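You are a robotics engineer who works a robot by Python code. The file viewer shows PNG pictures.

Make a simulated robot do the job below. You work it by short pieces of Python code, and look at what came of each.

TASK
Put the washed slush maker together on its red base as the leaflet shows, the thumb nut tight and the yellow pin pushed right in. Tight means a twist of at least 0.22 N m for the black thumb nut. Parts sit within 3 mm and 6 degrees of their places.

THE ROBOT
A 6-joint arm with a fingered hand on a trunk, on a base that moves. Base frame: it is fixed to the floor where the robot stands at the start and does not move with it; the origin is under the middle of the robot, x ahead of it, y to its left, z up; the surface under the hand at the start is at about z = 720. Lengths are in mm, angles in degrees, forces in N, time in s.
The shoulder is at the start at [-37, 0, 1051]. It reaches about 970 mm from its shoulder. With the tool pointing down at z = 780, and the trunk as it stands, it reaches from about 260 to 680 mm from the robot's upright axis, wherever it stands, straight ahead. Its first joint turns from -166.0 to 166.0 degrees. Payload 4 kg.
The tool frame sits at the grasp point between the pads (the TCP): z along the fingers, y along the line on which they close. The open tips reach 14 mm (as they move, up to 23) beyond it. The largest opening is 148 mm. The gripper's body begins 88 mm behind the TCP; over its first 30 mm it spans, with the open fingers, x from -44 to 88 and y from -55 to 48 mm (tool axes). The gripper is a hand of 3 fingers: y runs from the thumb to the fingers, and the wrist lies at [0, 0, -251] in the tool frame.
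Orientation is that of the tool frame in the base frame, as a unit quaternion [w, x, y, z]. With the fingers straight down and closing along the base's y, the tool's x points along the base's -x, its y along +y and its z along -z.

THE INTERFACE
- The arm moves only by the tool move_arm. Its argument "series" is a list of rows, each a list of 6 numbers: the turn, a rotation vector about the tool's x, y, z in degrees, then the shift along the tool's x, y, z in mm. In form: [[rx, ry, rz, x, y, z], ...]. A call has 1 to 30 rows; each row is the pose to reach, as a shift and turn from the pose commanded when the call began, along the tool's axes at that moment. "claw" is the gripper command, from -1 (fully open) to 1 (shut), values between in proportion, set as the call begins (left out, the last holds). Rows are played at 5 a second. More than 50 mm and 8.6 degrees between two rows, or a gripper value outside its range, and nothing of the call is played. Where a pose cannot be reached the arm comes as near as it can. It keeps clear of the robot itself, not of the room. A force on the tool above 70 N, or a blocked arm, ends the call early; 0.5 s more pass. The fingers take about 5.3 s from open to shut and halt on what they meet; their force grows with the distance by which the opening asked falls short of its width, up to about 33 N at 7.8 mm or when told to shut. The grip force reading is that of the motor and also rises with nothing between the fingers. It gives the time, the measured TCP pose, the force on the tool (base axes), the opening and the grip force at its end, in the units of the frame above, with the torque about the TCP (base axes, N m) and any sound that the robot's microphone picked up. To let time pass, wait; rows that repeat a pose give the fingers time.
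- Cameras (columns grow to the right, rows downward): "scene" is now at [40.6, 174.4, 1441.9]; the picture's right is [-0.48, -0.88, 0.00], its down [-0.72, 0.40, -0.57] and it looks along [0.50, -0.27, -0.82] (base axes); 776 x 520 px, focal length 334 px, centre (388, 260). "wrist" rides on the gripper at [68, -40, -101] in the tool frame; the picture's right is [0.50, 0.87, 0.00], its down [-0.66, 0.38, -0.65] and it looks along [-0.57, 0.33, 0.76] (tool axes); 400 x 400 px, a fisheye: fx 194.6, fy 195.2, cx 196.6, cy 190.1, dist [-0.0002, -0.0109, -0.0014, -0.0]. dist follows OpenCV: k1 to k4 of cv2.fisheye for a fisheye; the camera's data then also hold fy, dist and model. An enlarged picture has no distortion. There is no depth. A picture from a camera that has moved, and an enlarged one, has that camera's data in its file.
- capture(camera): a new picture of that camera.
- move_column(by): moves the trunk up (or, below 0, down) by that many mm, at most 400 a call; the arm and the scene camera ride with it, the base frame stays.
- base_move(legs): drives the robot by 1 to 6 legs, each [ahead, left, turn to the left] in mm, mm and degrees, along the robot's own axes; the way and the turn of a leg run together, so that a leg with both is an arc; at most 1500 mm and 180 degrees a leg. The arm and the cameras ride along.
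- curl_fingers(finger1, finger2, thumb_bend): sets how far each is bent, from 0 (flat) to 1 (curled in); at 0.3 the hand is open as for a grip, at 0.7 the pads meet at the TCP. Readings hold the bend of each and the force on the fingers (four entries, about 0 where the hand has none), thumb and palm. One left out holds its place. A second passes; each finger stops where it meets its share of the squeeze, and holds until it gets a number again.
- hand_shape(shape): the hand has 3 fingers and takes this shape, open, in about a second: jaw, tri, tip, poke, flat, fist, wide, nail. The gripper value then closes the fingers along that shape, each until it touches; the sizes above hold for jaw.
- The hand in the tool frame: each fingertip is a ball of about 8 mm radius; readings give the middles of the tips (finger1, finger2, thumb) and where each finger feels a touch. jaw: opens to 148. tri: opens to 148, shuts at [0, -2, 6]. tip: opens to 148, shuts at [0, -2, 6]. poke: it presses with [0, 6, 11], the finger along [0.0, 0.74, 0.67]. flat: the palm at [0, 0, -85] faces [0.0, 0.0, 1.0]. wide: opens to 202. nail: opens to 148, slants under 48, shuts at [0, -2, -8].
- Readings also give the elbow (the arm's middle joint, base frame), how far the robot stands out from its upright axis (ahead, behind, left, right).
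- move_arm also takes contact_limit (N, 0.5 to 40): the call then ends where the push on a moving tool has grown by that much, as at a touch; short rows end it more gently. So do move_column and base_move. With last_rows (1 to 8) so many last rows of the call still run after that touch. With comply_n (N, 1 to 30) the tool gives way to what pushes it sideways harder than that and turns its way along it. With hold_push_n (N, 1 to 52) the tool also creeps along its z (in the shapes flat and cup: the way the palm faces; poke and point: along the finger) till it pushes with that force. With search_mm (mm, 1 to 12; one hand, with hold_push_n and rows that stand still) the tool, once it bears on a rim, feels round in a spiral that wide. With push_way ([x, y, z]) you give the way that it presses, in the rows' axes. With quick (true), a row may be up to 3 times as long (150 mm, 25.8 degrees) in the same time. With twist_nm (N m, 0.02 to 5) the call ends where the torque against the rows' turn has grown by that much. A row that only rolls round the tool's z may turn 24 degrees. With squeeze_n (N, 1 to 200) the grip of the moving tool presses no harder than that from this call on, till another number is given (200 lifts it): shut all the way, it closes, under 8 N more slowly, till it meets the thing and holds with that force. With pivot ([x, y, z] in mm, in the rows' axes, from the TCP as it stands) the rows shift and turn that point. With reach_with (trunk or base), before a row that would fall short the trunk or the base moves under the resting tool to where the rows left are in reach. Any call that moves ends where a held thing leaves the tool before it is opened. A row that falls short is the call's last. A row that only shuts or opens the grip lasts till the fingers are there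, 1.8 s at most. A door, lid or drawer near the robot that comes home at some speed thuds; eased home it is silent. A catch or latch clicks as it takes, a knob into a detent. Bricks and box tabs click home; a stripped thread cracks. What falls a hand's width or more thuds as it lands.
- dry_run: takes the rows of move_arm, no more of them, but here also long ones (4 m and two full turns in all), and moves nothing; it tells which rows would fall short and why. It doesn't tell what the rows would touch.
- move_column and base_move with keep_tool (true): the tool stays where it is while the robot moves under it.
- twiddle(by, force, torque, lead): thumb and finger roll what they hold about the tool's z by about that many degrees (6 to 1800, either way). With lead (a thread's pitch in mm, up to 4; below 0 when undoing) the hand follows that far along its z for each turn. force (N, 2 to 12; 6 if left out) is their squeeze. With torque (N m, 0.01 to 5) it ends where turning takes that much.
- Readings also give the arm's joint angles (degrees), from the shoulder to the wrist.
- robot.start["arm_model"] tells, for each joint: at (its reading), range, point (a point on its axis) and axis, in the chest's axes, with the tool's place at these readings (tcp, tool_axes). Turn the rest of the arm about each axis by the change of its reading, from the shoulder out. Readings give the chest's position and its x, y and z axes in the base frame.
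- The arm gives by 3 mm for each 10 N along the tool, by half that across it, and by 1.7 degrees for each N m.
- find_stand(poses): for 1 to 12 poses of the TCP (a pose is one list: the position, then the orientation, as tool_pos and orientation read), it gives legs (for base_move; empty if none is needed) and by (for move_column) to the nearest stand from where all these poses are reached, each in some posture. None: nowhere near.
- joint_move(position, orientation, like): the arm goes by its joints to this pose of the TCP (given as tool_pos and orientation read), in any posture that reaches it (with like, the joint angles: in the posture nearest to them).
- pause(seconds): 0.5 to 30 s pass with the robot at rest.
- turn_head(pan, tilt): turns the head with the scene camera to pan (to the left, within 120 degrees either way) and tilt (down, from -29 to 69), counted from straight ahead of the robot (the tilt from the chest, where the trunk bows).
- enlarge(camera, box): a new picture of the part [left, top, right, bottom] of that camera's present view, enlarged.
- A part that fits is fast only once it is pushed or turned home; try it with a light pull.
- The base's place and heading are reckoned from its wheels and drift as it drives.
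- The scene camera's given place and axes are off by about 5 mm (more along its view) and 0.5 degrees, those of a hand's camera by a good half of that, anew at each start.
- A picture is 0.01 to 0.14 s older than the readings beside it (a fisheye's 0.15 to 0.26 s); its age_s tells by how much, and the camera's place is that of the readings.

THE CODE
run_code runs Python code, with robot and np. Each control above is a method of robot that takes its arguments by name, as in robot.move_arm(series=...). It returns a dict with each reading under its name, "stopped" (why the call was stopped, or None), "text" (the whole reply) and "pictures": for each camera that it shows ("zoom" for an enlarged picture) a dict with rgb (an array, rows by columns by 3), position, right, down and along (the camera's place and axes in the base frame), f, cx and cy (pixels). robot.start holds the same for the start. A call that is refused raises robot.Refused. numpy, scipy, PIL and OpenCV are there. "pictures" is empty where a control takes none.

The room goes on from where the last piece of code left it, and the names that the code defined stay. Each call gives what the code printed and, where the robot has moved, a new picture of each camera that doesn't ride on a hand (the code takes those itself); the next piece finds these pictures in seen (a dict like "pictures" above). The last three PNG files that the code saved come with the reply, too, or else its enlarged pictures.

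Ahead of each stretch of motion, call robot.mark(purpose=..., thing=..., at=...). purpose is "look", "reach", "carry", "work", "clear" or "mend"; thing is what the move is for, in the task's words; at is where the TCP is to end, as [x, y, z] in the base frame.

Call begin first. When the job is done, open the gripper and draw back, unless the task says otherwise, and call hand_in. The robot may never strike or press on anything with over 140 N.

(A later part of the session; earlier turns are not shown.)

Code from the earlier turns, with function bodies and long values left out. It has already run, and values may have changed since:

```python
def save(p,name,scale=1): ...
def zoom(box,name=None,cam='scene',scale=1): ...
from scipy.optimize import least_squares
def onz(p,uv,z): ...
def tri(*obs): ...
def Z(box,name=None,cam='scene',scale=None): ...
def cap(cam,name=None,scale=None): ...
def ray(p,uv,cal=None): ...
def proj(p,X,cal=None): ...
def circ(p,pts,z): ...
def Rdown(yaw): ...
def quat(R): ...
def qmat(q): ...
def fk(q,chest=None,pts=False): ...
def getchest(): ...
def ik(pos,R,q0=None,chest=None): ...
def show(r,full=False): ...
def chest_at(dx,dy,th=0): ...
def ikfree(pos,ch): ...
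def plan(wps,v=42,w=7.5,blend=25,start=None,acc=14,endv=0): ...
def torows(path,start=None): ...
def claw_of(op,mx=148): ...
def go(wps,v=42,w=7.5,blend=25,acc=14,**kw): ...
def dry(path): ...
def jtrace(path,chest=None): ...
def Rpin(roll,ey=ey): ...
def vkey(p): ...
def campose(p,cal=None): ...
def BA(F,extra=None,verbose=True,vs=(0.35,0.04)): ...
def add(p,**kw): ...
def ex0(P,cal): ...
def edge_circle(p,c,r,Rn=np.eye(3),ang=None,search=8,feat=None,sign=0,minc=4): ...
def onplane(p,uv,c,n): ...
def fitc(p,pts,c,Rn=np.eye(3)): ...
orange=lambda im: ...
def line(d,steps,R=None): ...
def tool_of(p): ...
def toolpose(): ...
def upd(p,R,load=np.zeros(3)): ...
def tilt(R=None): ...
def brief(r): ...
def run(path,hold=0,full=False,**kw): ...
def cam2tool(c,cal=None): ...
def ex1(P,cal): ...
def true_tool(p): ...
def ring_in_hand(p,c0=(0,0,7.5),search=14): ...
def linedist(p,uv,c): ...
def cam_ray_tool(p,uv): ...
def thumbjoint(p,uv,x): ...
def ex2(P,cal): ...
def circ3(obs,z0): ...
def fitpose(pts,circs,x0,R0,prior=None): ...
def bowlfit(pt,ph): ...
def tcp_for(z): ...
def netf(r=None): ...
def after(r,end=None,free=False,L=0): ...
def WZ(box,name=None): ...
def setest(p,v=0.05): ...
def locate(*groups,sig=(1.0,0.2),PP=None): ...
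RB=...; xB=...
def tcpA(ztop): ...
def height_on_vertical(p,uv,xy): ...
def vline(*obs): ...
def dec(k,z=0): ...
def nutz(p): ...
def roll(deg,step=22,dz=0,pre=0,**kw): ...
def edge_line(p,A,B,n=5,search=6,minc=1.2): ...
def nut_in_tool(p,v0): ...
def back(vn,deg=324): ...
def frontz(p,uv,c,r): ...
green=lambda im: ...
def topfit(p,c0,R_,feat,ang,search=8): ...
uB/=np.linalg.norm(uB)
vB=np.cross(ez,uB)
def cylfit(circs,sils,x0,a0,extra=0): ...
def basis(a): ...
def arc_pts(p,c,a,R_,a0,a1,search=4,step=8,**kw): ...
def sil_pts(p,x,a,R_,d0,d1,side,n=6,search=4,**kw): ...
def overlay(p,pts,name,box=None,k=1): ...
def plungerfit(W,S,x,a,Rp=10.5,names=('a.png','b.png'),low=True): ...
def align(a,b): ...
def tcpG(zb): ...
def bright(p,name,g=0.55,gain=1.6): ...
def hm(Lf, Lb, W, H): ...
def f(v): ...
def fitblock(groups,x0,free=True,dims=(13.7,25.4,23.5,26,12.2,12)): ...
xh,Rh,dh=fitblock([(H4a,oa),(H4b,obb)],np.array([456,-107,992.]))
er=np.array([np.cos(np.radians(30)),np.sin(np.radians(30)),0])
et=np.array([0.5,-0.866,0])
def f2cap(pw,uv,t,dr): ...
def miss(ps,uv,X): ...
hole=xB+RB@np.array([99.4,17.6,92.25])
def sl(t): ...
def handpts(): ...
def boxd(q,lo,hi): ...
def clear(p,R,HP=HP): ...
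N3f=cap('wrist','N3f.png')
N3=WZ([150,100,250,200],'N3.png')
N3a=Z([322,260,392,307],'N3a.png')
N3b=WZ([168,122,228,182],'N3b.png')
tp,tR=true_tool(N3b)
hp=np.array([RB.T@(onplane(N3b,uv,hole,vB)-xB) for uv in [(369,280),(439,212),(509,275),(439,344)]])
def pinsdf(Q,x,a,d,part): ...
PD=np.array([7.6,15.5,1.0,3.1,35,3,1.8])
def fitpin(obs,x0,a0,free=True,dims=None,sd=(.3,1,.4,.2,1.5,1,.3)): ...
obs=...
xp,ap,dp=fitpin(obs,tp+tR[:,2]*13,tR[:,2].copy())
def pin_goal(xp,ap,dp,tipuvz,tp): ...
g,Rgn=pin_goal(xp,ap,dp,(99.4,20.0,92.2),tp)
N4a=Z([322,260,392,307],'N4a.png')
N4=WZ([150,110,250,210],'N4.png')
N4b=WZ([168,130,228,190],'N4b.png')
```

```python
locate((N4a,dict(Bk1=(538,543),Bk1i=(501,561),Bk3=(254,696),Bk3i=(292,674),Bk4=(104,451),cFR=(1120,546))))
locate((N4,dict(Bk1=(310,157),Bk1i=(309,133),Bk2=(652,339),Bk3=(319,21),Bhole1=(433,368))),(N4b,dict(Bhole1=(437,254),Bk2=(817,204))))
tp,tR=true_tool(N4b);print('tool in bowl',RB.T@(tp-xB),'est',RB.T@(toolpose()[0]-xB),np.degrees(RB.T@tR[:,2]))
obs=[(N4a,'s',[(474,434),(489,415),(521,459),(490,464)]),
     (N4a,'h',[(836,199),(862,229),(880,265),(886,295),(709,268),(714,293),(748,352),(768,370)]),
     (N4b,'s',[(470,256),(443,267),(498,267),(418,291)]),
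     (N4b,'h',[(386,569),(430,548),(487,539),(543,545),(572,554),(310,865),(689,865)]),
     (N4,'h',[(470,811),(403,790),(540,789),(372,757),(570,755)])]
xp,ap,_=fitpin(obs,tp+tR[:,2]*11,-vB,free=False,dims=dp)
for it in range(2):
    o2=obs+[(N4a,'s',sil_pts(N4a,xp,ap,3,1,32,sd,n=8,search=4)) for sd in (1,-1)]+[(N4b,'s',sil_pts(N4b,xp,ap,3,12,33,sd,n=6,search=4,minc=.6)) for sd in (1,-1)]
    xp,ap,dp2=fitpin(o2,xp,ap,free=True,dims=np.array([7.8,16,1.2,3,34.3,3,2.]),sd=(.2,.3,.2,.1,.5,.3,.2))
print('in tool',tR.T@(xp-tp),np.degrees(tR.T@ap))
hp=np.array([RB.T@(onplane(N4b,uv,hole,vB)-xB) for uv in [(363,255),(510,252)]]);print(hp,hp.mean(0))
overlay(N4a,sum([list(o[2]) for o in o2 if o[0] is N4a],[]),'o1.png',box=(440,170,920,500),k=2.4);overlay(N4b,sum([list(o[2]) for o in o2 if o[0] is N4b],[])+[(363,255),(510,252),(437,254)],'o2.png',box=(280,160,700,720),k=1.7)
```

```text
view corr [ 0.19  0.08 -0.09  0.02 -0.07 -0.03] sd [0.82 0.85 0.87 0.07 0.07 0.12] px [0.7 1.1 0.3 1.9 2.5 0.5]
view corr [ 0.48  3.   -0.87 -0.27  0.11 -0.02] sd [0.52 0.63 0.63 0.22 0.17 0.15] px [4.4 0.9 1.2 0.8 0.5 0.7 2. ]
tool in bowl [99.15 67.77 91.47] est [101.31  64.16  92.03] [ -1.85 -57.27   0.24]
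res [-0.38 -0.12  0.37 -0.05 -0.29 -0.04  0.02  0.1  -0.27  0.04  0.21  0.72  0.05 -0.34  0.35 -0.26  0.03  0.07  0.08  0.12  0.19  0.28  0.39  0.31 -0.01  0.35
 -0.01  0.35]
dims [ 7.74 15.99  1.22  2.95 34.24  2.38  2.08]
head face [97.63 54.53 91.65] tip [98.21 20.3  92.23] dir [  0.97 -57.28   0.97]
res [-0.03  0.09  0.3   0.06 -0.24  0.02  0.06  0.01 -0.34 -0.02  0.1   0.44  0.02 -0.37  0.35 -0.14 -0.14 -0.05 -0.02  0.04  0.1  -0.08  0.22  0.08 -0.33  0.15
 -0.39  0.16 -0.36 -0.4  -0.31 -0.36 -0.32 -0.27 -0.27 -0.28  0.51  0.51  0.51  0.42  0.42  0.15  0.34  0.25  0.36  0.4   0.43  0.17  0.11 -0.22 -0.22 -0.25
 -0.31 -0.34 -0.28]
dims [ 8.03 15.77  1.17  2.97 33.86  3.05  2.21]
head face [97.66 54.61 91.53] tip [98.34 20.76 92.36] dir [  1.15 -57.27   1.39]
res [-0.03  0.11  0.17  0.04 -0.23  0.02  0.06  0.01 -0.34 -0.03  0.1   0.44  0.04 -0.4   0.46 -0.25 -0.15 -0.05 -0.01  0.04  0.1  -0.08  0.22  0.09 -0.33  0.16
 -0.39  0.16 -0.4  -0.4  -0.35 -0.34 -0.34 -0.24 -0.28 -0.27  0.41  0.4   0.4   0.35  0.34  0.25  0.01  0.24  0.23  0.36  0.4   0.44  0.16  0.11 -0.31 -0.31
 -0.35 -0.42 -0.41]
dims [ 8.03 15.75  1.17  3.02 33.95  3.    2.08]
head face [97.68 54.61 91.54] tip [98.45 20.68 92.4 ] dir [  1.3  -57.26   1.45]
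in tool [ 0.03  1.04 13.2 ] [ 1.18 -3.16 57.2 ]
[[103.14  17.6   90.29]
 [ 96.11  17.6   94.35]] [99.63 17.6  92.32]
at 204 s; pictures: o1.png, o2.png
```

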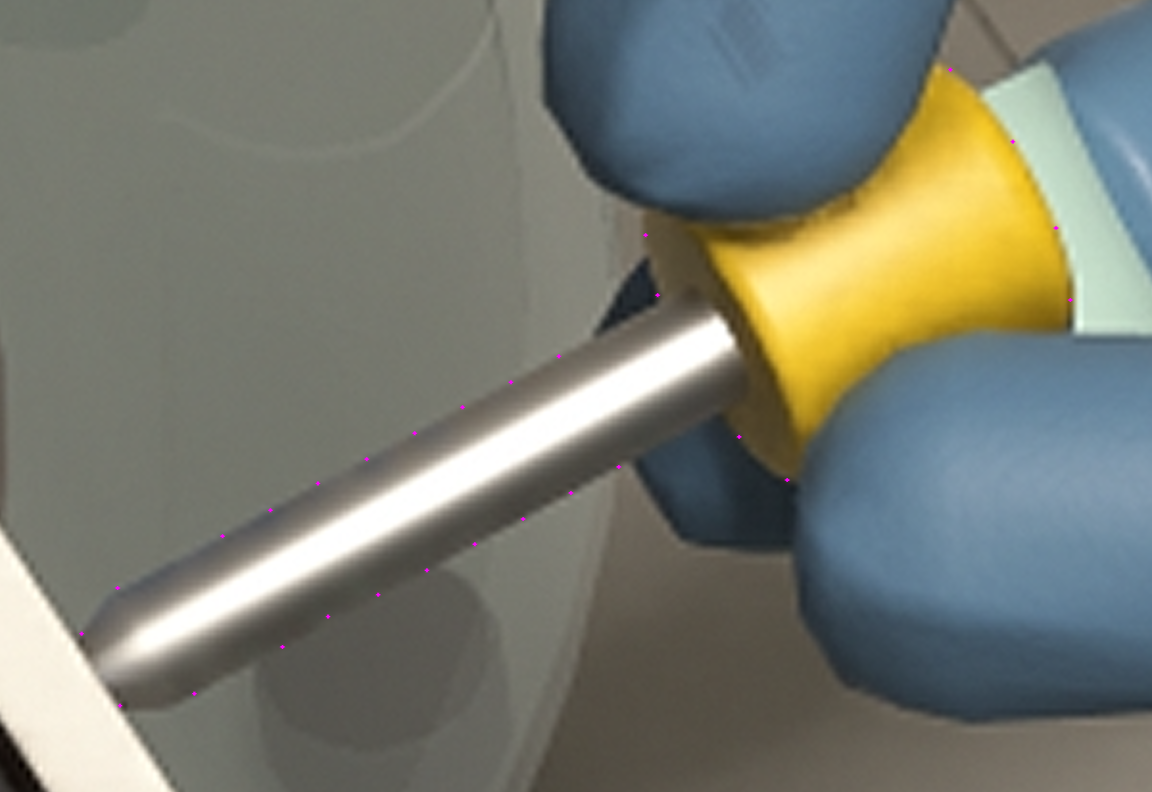

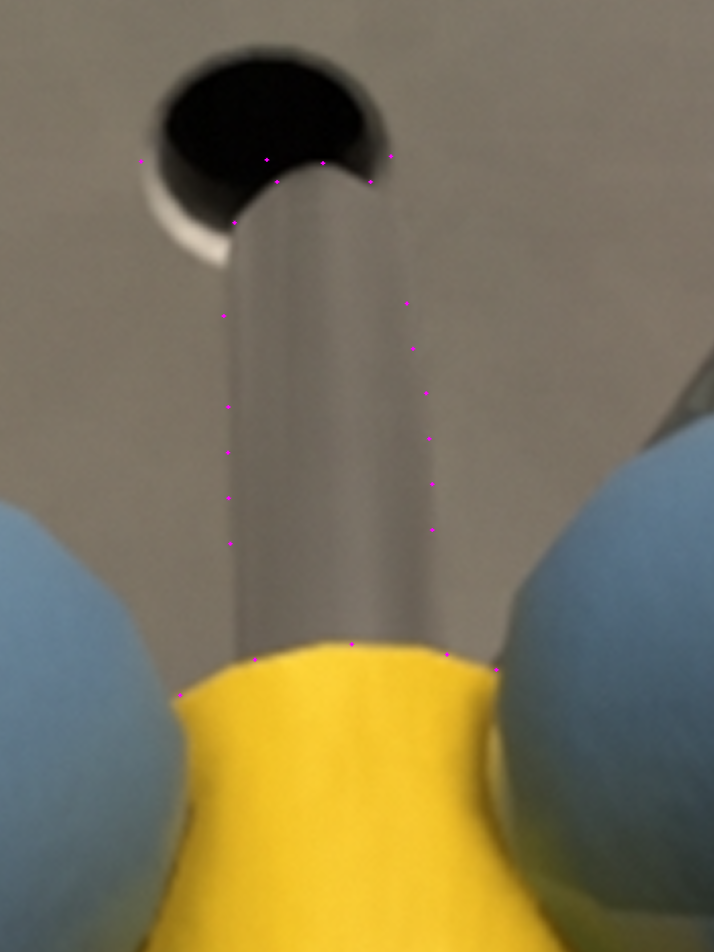

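```python
p0,R0=toolpose()
a_est=RB@np.array([np.radians(.8),-1,np.radians(.7)]);a_est/=np.linalg.norm(a_est)
Ra=align(a_est,-vB);tipw=p0+R0@np.array([1.5,-0.8,45.7])
tip1=tipw+RB@np.array([1.3,-1.0,-0.5]);g=tip1+Ra@(p0-tipw);Rgn=Ra@R0
pth=[(g,Rgn)]+[(g-vB*d,Rgn) for d in (1,2.5,4,5.5,7,8.5,10,12,14,16,18,20,22)]
robot.mark(purpose='work',thing='yellow pin',at=list(pth[-1][0].round(1)))
r=run(pth,contact_limit=2.5)
N5a=Z([322,260,392,307],'N5a.png');N5=WZ([150,110,270,230],'N5.png');print(RB.T@(toolpose()[0]-p0))
```

```text
time: 207.6 | tool_pos: [473.8, -147.5, 970.1] | orientation: [-0.506, 0.496, 0.508, 0.491] | force: [0.0, 0.1, -0.9] | torque: [0.01, -0.01, 0.0] | opening: 12.8 | grip_force: 8.1 | finger forces: [7.6, 6.8, 0.0, 0.0, 6.3, 0.0] | fingertips: [[14.5, 7.7, 5.5], [-11.0, 6.0, 4.3], [0.1, -11.8, 6.0]] | touch: [[9.0, 4.8, 5.0], [-6.7, 4.2, 4.7], [0.9, -5.7, 5.6]] | joint angles: [25.0, 55.3, 0.0, 112.1, 64.0, 95.0, -83.9] | joints allow a turn about the tool's z of: [250.0, -80.0] | chest position: [66.7, -212.5, 1158.1]
  est [ 474.05 -147.59  970.01] tilt,yaw [-1.79 57.27] -88.21
  cam says [ 473.9  -148.35  970.84] est [ 474.02 -147.73  970.16]
[  2.04 -22.89   0.18]
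at 208 s; pictures: scene, N5a.png, N5.png
```

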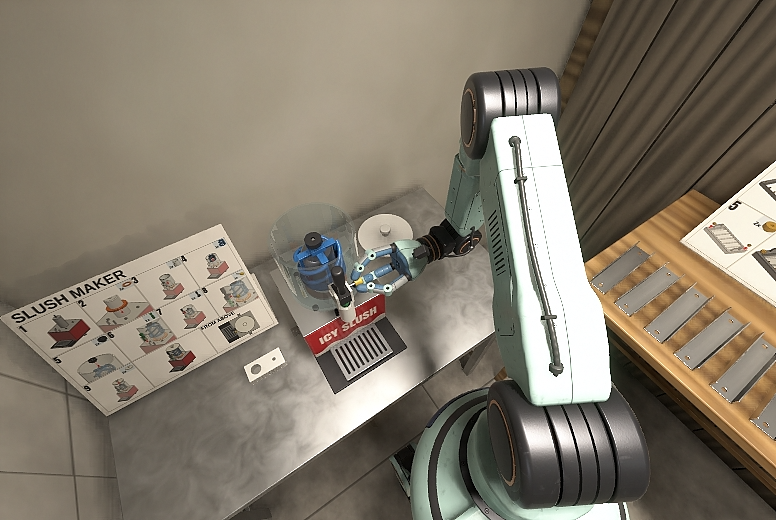

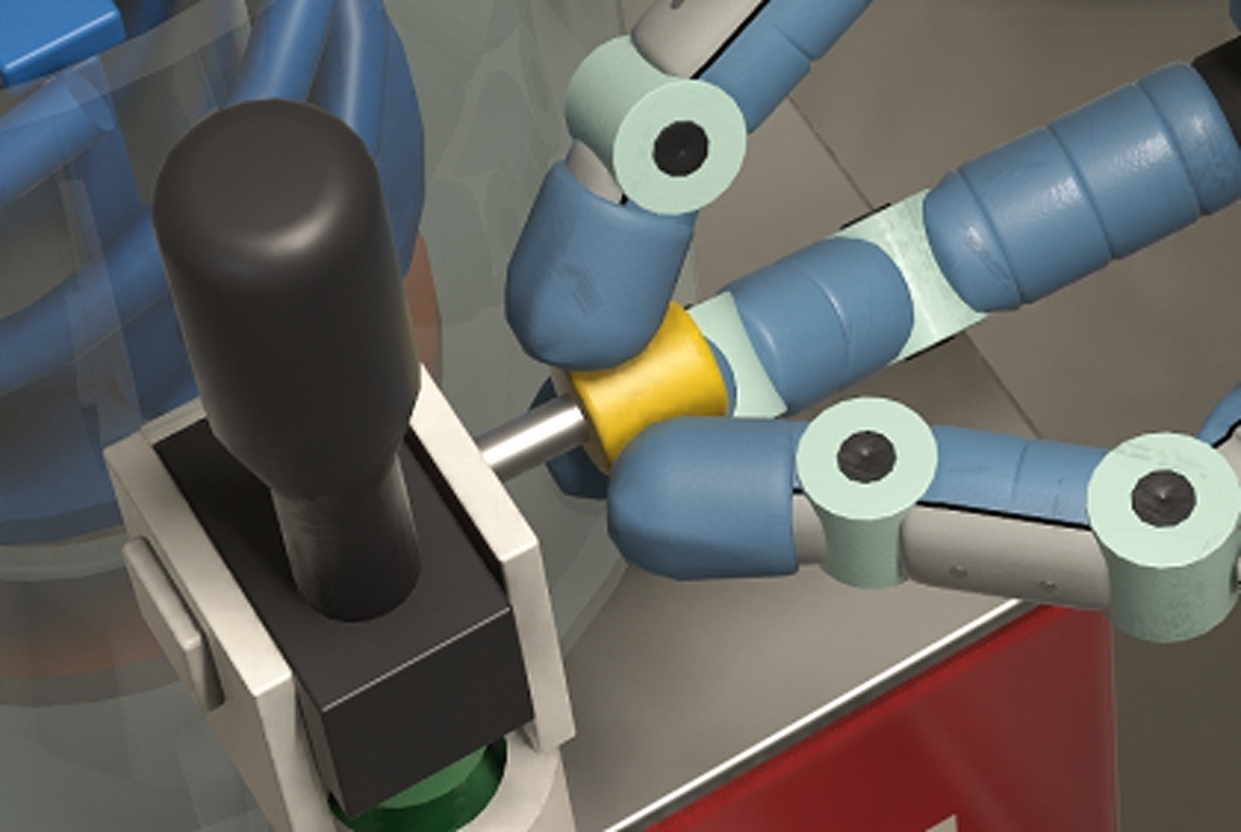

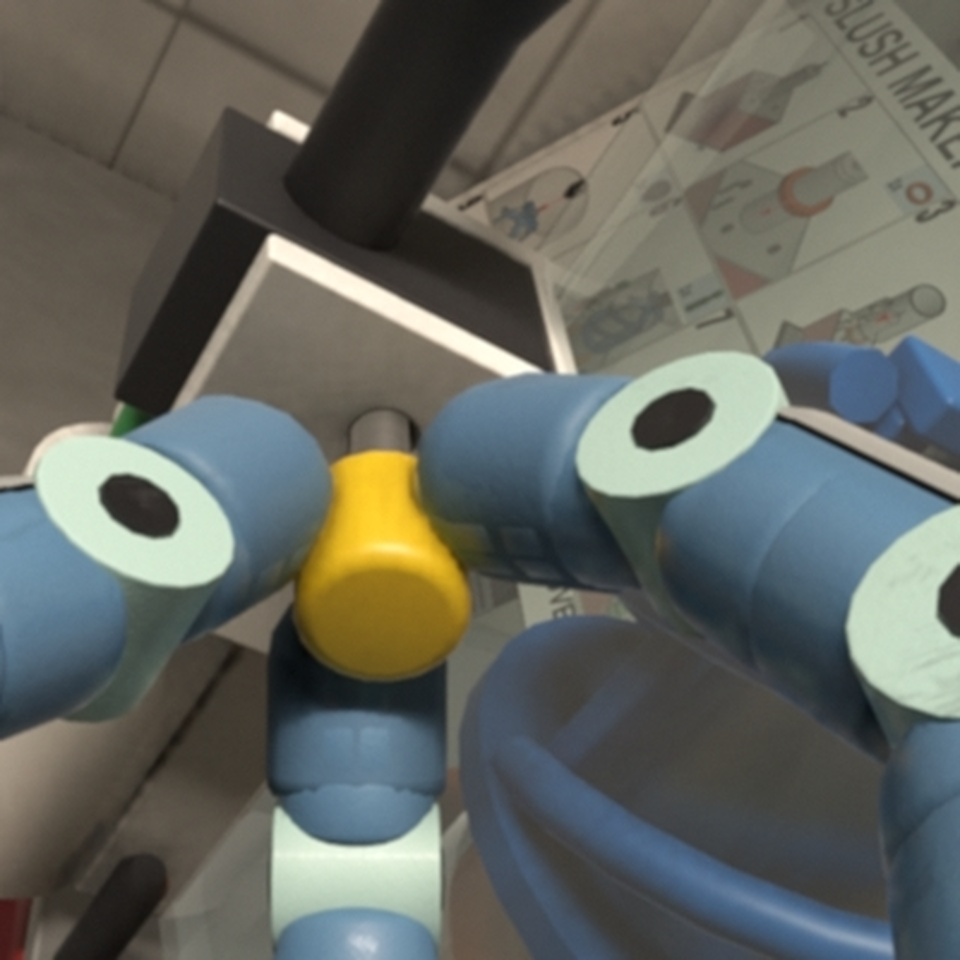

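```python
locate((N5a,dict(Bk1=(538,544),Bk1i=(501,562),Bk3=(254,697),Bk3i=(292,675),Bk4=(104,452))))
locate((N5,dict(Bk1=(271,258),Bk1i=(270,233),Bk3=(274,110),Bhole1=(384,438))))
tp,tR=true_tool(N5);print('tool in bowl',RB.T@(tp-xB),'est',RB.T@(toolpose()[0]-xB),np.degrees(RB.T@tR[:,2]))
X,e=tri((N5,(673,419)),(N5a,(680,148)));t=tR.T@(X-tp);print(e,t,t@er,t@et,RB.T@(X-xB))
def dipclear(X,tR,dr=0):
    c=X-tR@et*15.6+tR@er*dr
    return min(np.linalg.norm((c+8.2*(np.cos(a)*tR@er+np.sin(a)*tR[:,2])-xB)[:2]) for a in np.linspace(0,6.28,60))-84.7
print(dipclear(X,tR),dipclear(X,tR,3.5))
print('head back edge',RB.T@(onplane(N5a,(712,355),hole+RB@np.array([4,0,6.9]),RB@np.array([.5,0,.866]))-xB),'front edge',RB.T@(onplane(N5a,(592,418),hole+RB@np.array([4,0,6.9]),RB@np.array([.5,0,.866]))-xB))
```

```text
view corr [ 0.06  0.02 -0.24  0.01 -0.05 -0.01] sd [0.92 0.92 0.97 0.08 0.08 0.16] px [0.6 1.  0.2 1.8 2.6]
view corr [ 0.28  1.83  0.12 -0.2   0.05  0.03] sd [0.45 0.55 0.8  0.2  0.17 0.18] px [2.2 1.2 0.5 1.3]
tool in bowl [102.35  43.34  91.5 ] est [103.35  41.27  92.21] [ -2.94 -57.22  -0.39]
[0.13 0.13] [31.9   8.33 -8.31] 31.790564565783068 8.741176014041825 [ 94.16  51.86 123.38]
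6.036597458940804 4.548089863568904
head back edge [105.11  47.49  98.16] front edge [104.97  31.89  98.24]
at 208 s; pictures: none, as the robot has not moved
```

```python
p0,R0=toolpose()
robot.mark(purpose='work',thing='yellow pin',at=list((p0+vB*4).round(1)))
r=run([(p0,R0)],claw=claw_of(21,202))
print(r['opening'])
back=p0+vB*21.5+R0@np.array([1.2,0.7,0])
r=run(plan([(p0+vB*12,R0),(back,R0)],v=9,acc=5,blend=2))
N6a=Z([322,260,392,307],'N6a.png')
```

```text
time: 208.5 | tool_pos: [473.6, -147.7, 970.1] | orientation: [-0.506, 0.495, 0.508, 0.49] | force: [-0.2, -0.6, 0.4] | mean force: [0.42, 0.19, 0.05] | torque: [0.0, 0.0, -0.01] | opening: 20.7 | grip_force: 0.0 | finger forces: [0.0, 0.1, 0.0, 0.0, 0.0, 0.0] | fingertips: [[16.2, 8.8, 5.1], [-13.9, 8.2, 5.0], [0.3, -15.1, 5.2]] | joint angles: [25.0, 55.3, 0.0, 112.1, 63.9, 95.0, -83.9] | joints allow a turn about the tool's z of: [250.0, -80.0] | chest position: [66.7, -212.5, 1158.1]
  est [ 473.95 -147.72  970.15] tilt,yaw [-1.73 57.27] -88.27
20.7
time: 209.6 | tool_pos: [477.4, -169.2, 970.0] | orientation: [-0.506, 0.496, 0.508, 0.49] | force: [0.2, -0.3, -0.5] | torque: [0.04, 0.01, 0.0] | opening: 19.9 | grip_force: 0.1 | finger forces: [0.0, 0.0, 0.0, 0.0, 0.0, 0.1] | fingertips: [[16.1, 9.3, 5.4], [-16.0, 9.0, 5.5], [-0.3, -18.1, 6.3]] | joint angles: [27.3, 55.8, 0.0, 109.9, 61.8, 96.3, -82.5] | joints allow a turn about the tool's z of: [250.0, -90.0] | chest position: [66.7, -212.6, 1158.1]
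  est [ 476.53 -169.15  971.1 ] tilt,yaw [-1.72 57.27] -88.28
at 210 s; pictures: scene, N6a.png
```

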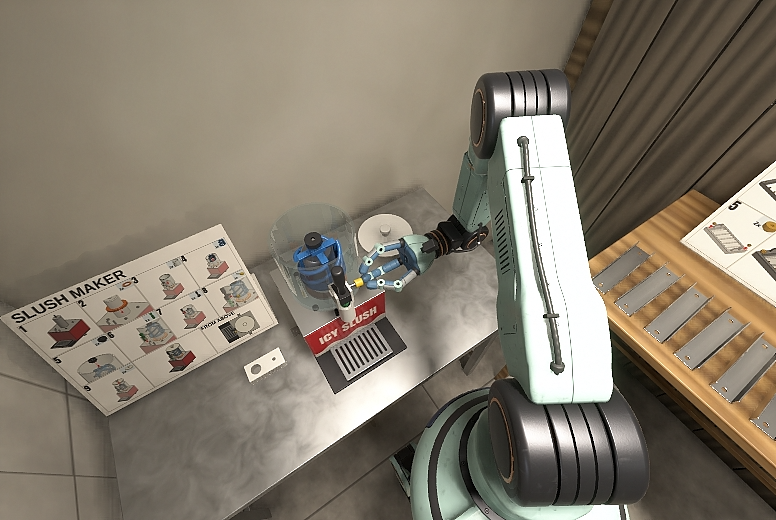

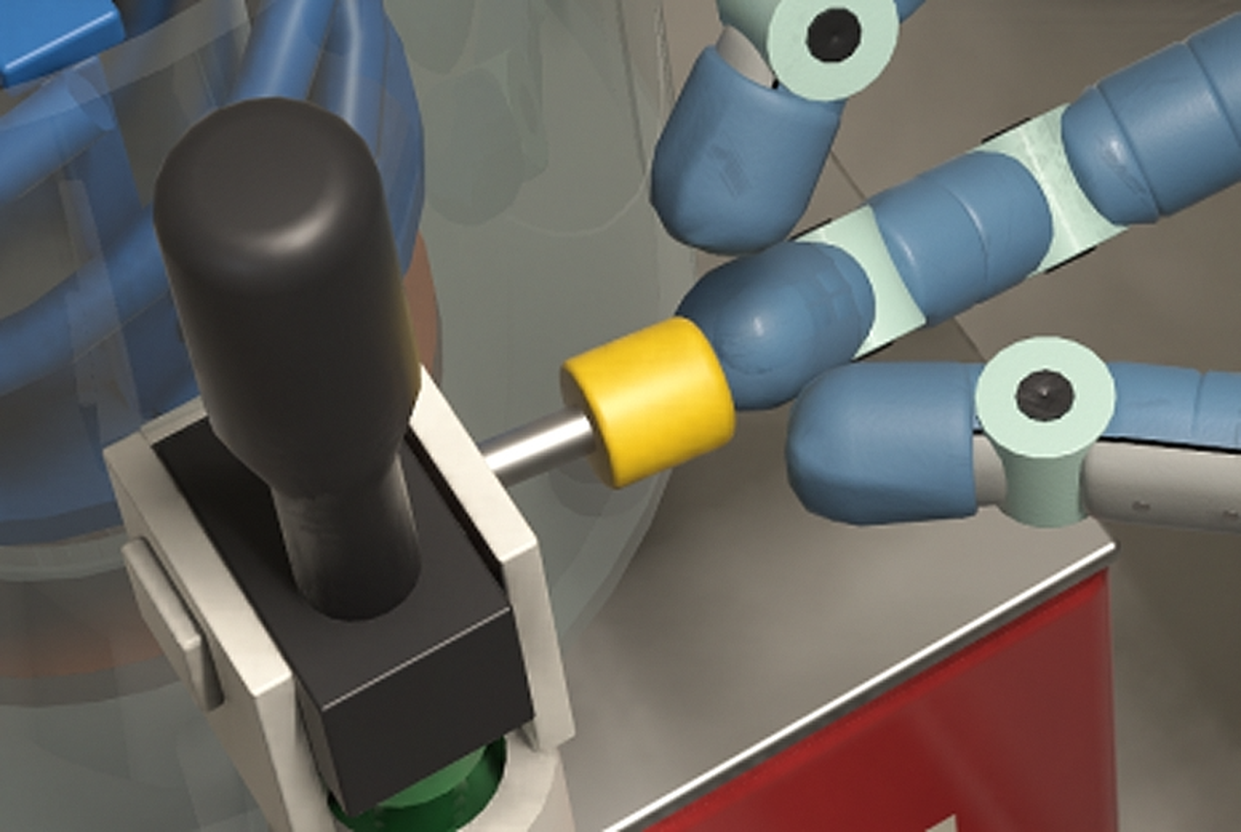

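```python
N6=WZ([150,105,250,205],'N6.png')
r=run([toolpose()],claw=1,squeeze_n=8)
N7=WZ([150,105,250,205],'N7.png');N7a=Z([322,260,392,307],'N7a.png')
```

```text
cam says [ 475.73 -170.63  970.62] est [ 476.4  -169.39  971.02]
time: 210.9 | tool_pos: [477.3, -168.9, 970.1] | orientation: [-0.507, 0.495, 0.509, 0.489] | force: [-0.3, -0.3, 0.5] | mean force: [-0.06, -0.03, 0.08] | torque: [-0.01, -0.01, -0.02] | opening: 0.0 | grip_force: 3.4 | finger forces: [0.0, 0.0, 0.1, 0.0, 0.0, 0.0] | fingertips: [[7.3, 4.2, 5.2], [-5.6, 3.9, 6.1], [-0.7, -6.8, 5.9]] | joint angles: [27.3, 55.8, 0.0, 109.9, 61.9, 96.3, -82.6] | joints allow a turn about the tool's z of: [250.0, -90.0] | chest position: [66.7, -212.5, 1158.1]
  est [ 476.54 -169.31  970.87] tilt,yaw [-1.73 57.27] -88.28
  cam says [ 475.64 -170.33  970.64] est [ 476.42 -169.45  970.84]
at 211 s; pictures: scene, N6.png, N7.png, N7a.png
```

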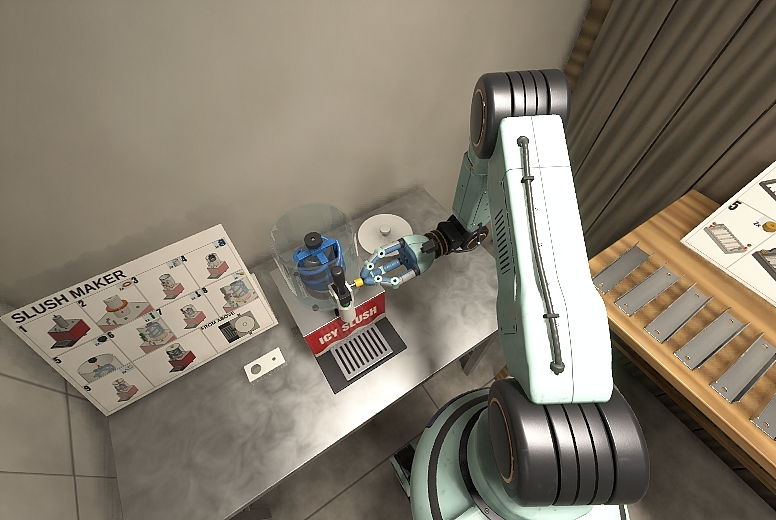

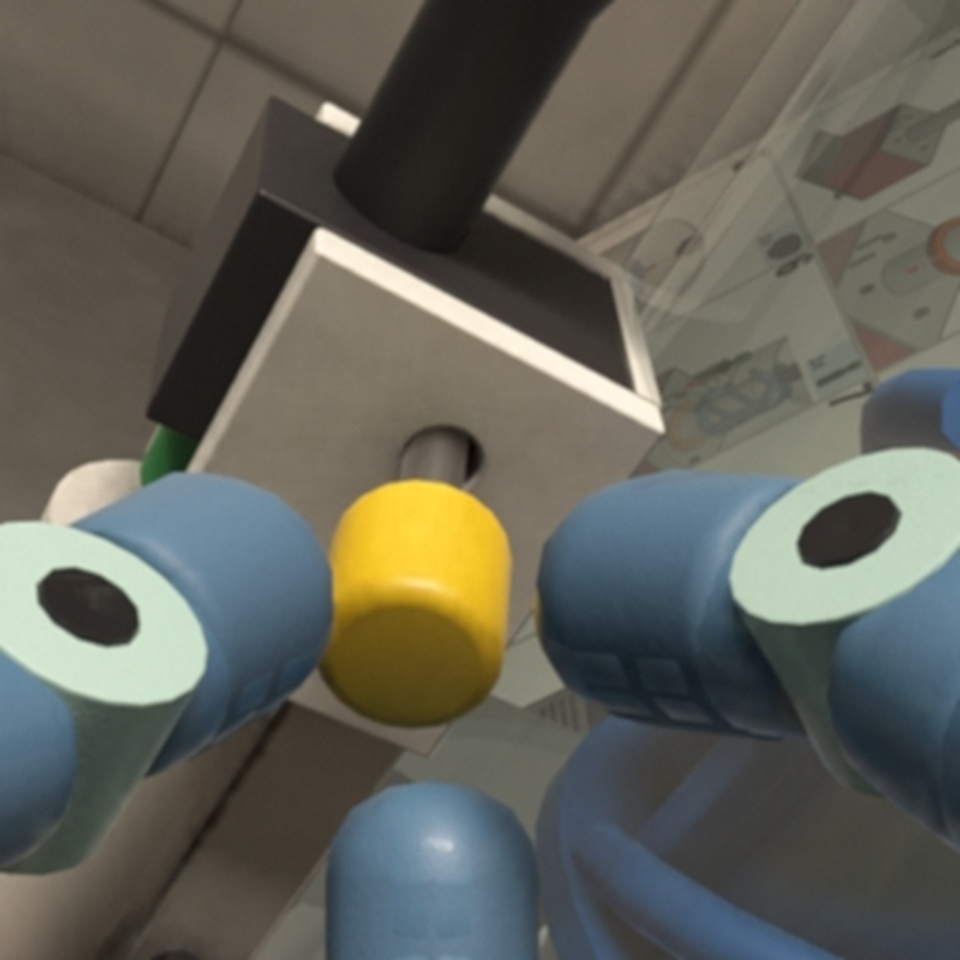

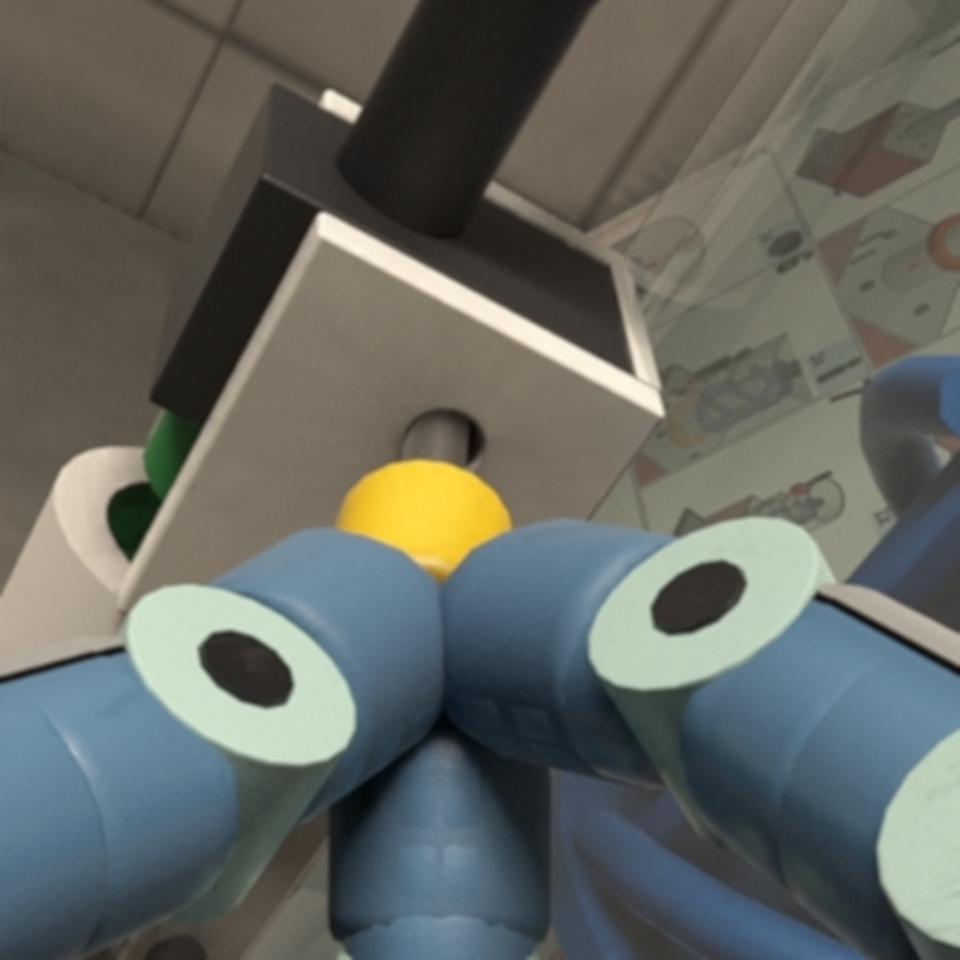

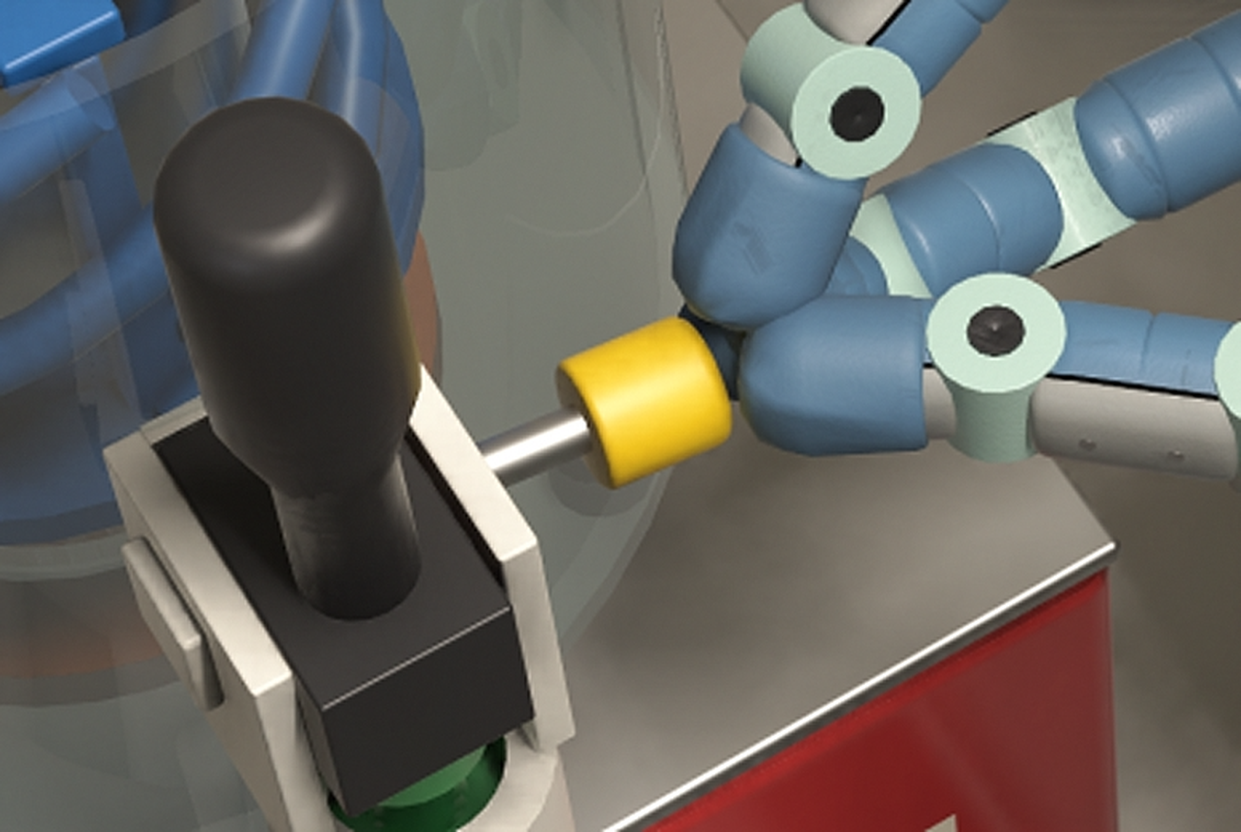

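```python
p0,R0=toolpose()
pth=[(p0-vB*d+RB@np.array([-0.8,0,1.2])*min(d/10,1),R0) for d in (1.5,3.5,5.5,7.5,9,10.3,11.5,12.7,13.8,14.8,15.8,16.8,17.8,18.8)]
r=run(pth,contact_limit=2.5)
print(RB.T@(toolpose()[0]-p0))
N8=WZ([150,105,250,205],'N8.png');N8a=Z([322,260,392,307],'N8a.png')
```

```text
time: 214.1 | tool_pos: [476.2, -151.2, 972.1] | orientation: [-0.506, 0.495, 0.509, 0.489] | force: [1.3, -0.9, -0.7] | torque: [-0.04, -0.03, -0.01] | opening: 0.0 | grip_force: 2.8 | finger forces: [0.0, 0.1, 0.0, 0.0, 0.1, 0.0] | fingertips: [[7.3, 4.2, 5.2], [-5.6, 3.9, 6.1], [-0.7, -6.8, 5.9]] | joint angles: [25.3, 55.1, 0.0, 111.7, 63.7, 95.4, -83.4] | joints allow a turn about the tool's z of: [250.0, -80.0] | chest position: [66.7, -212.6, 1158.1]
  est [ 475.88 -150.74  972.05] tilt,yaw [-1.72 57.27] -88.28
[ -0.86 -18.7    1.25]
  cam says [ 477.07 -154.12  973.37] est [ 476.05 -151.22  972.24]
at 214 s; pictures: scene, N8.png, N8a.png
```

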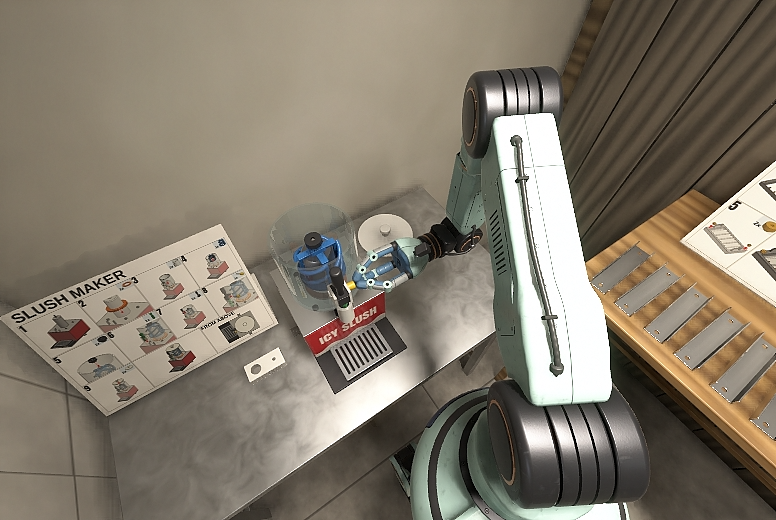

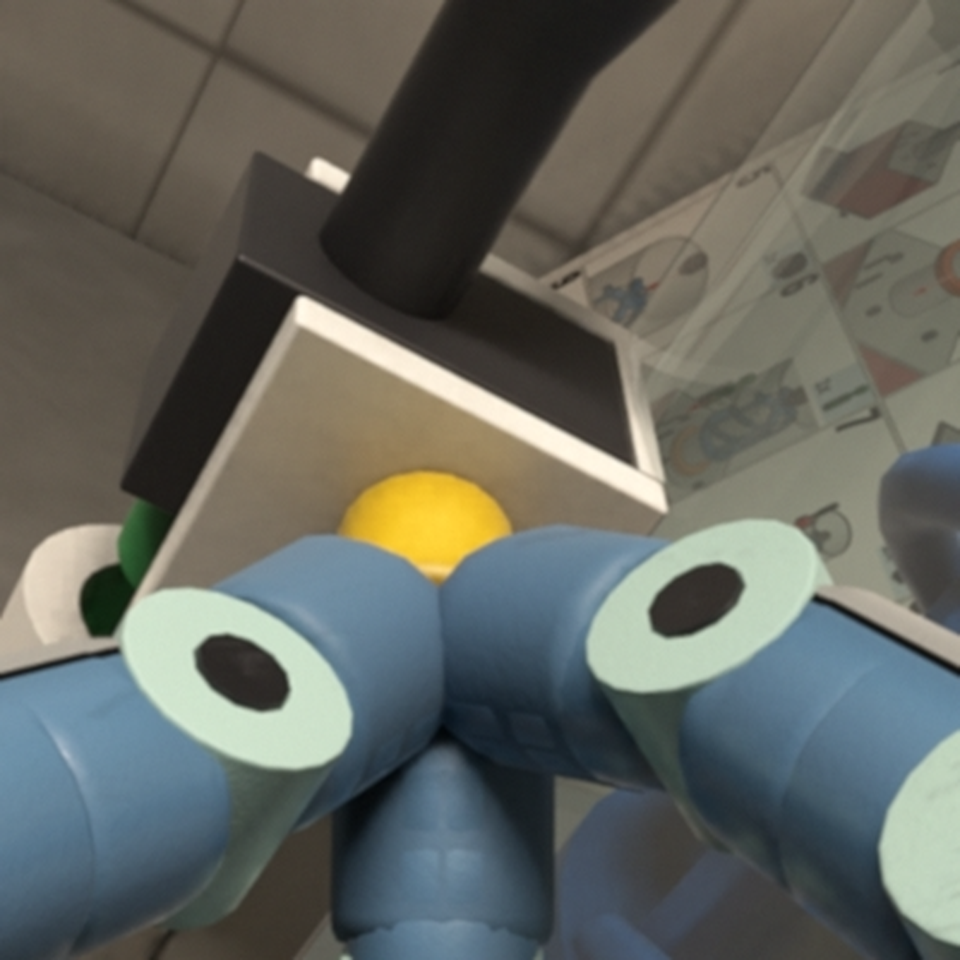

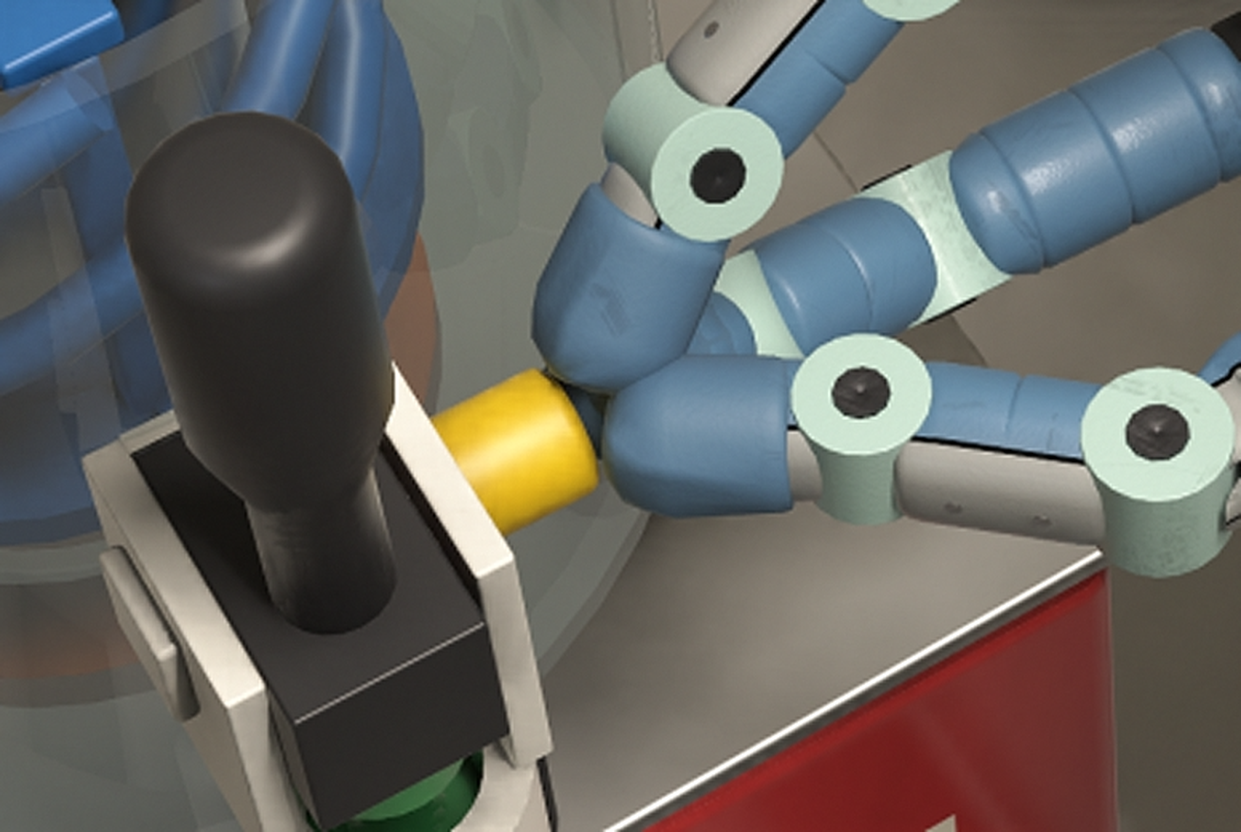

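```python
N8s=Z([255,190,395,340],'N8s.png');N8c=Z([315,270,395,330],'N8c.png');N8f=cap('wrist','N8f.png')
```

```text
at 214 s; pictures: N8s.png, N8c.png, N8f.png
```

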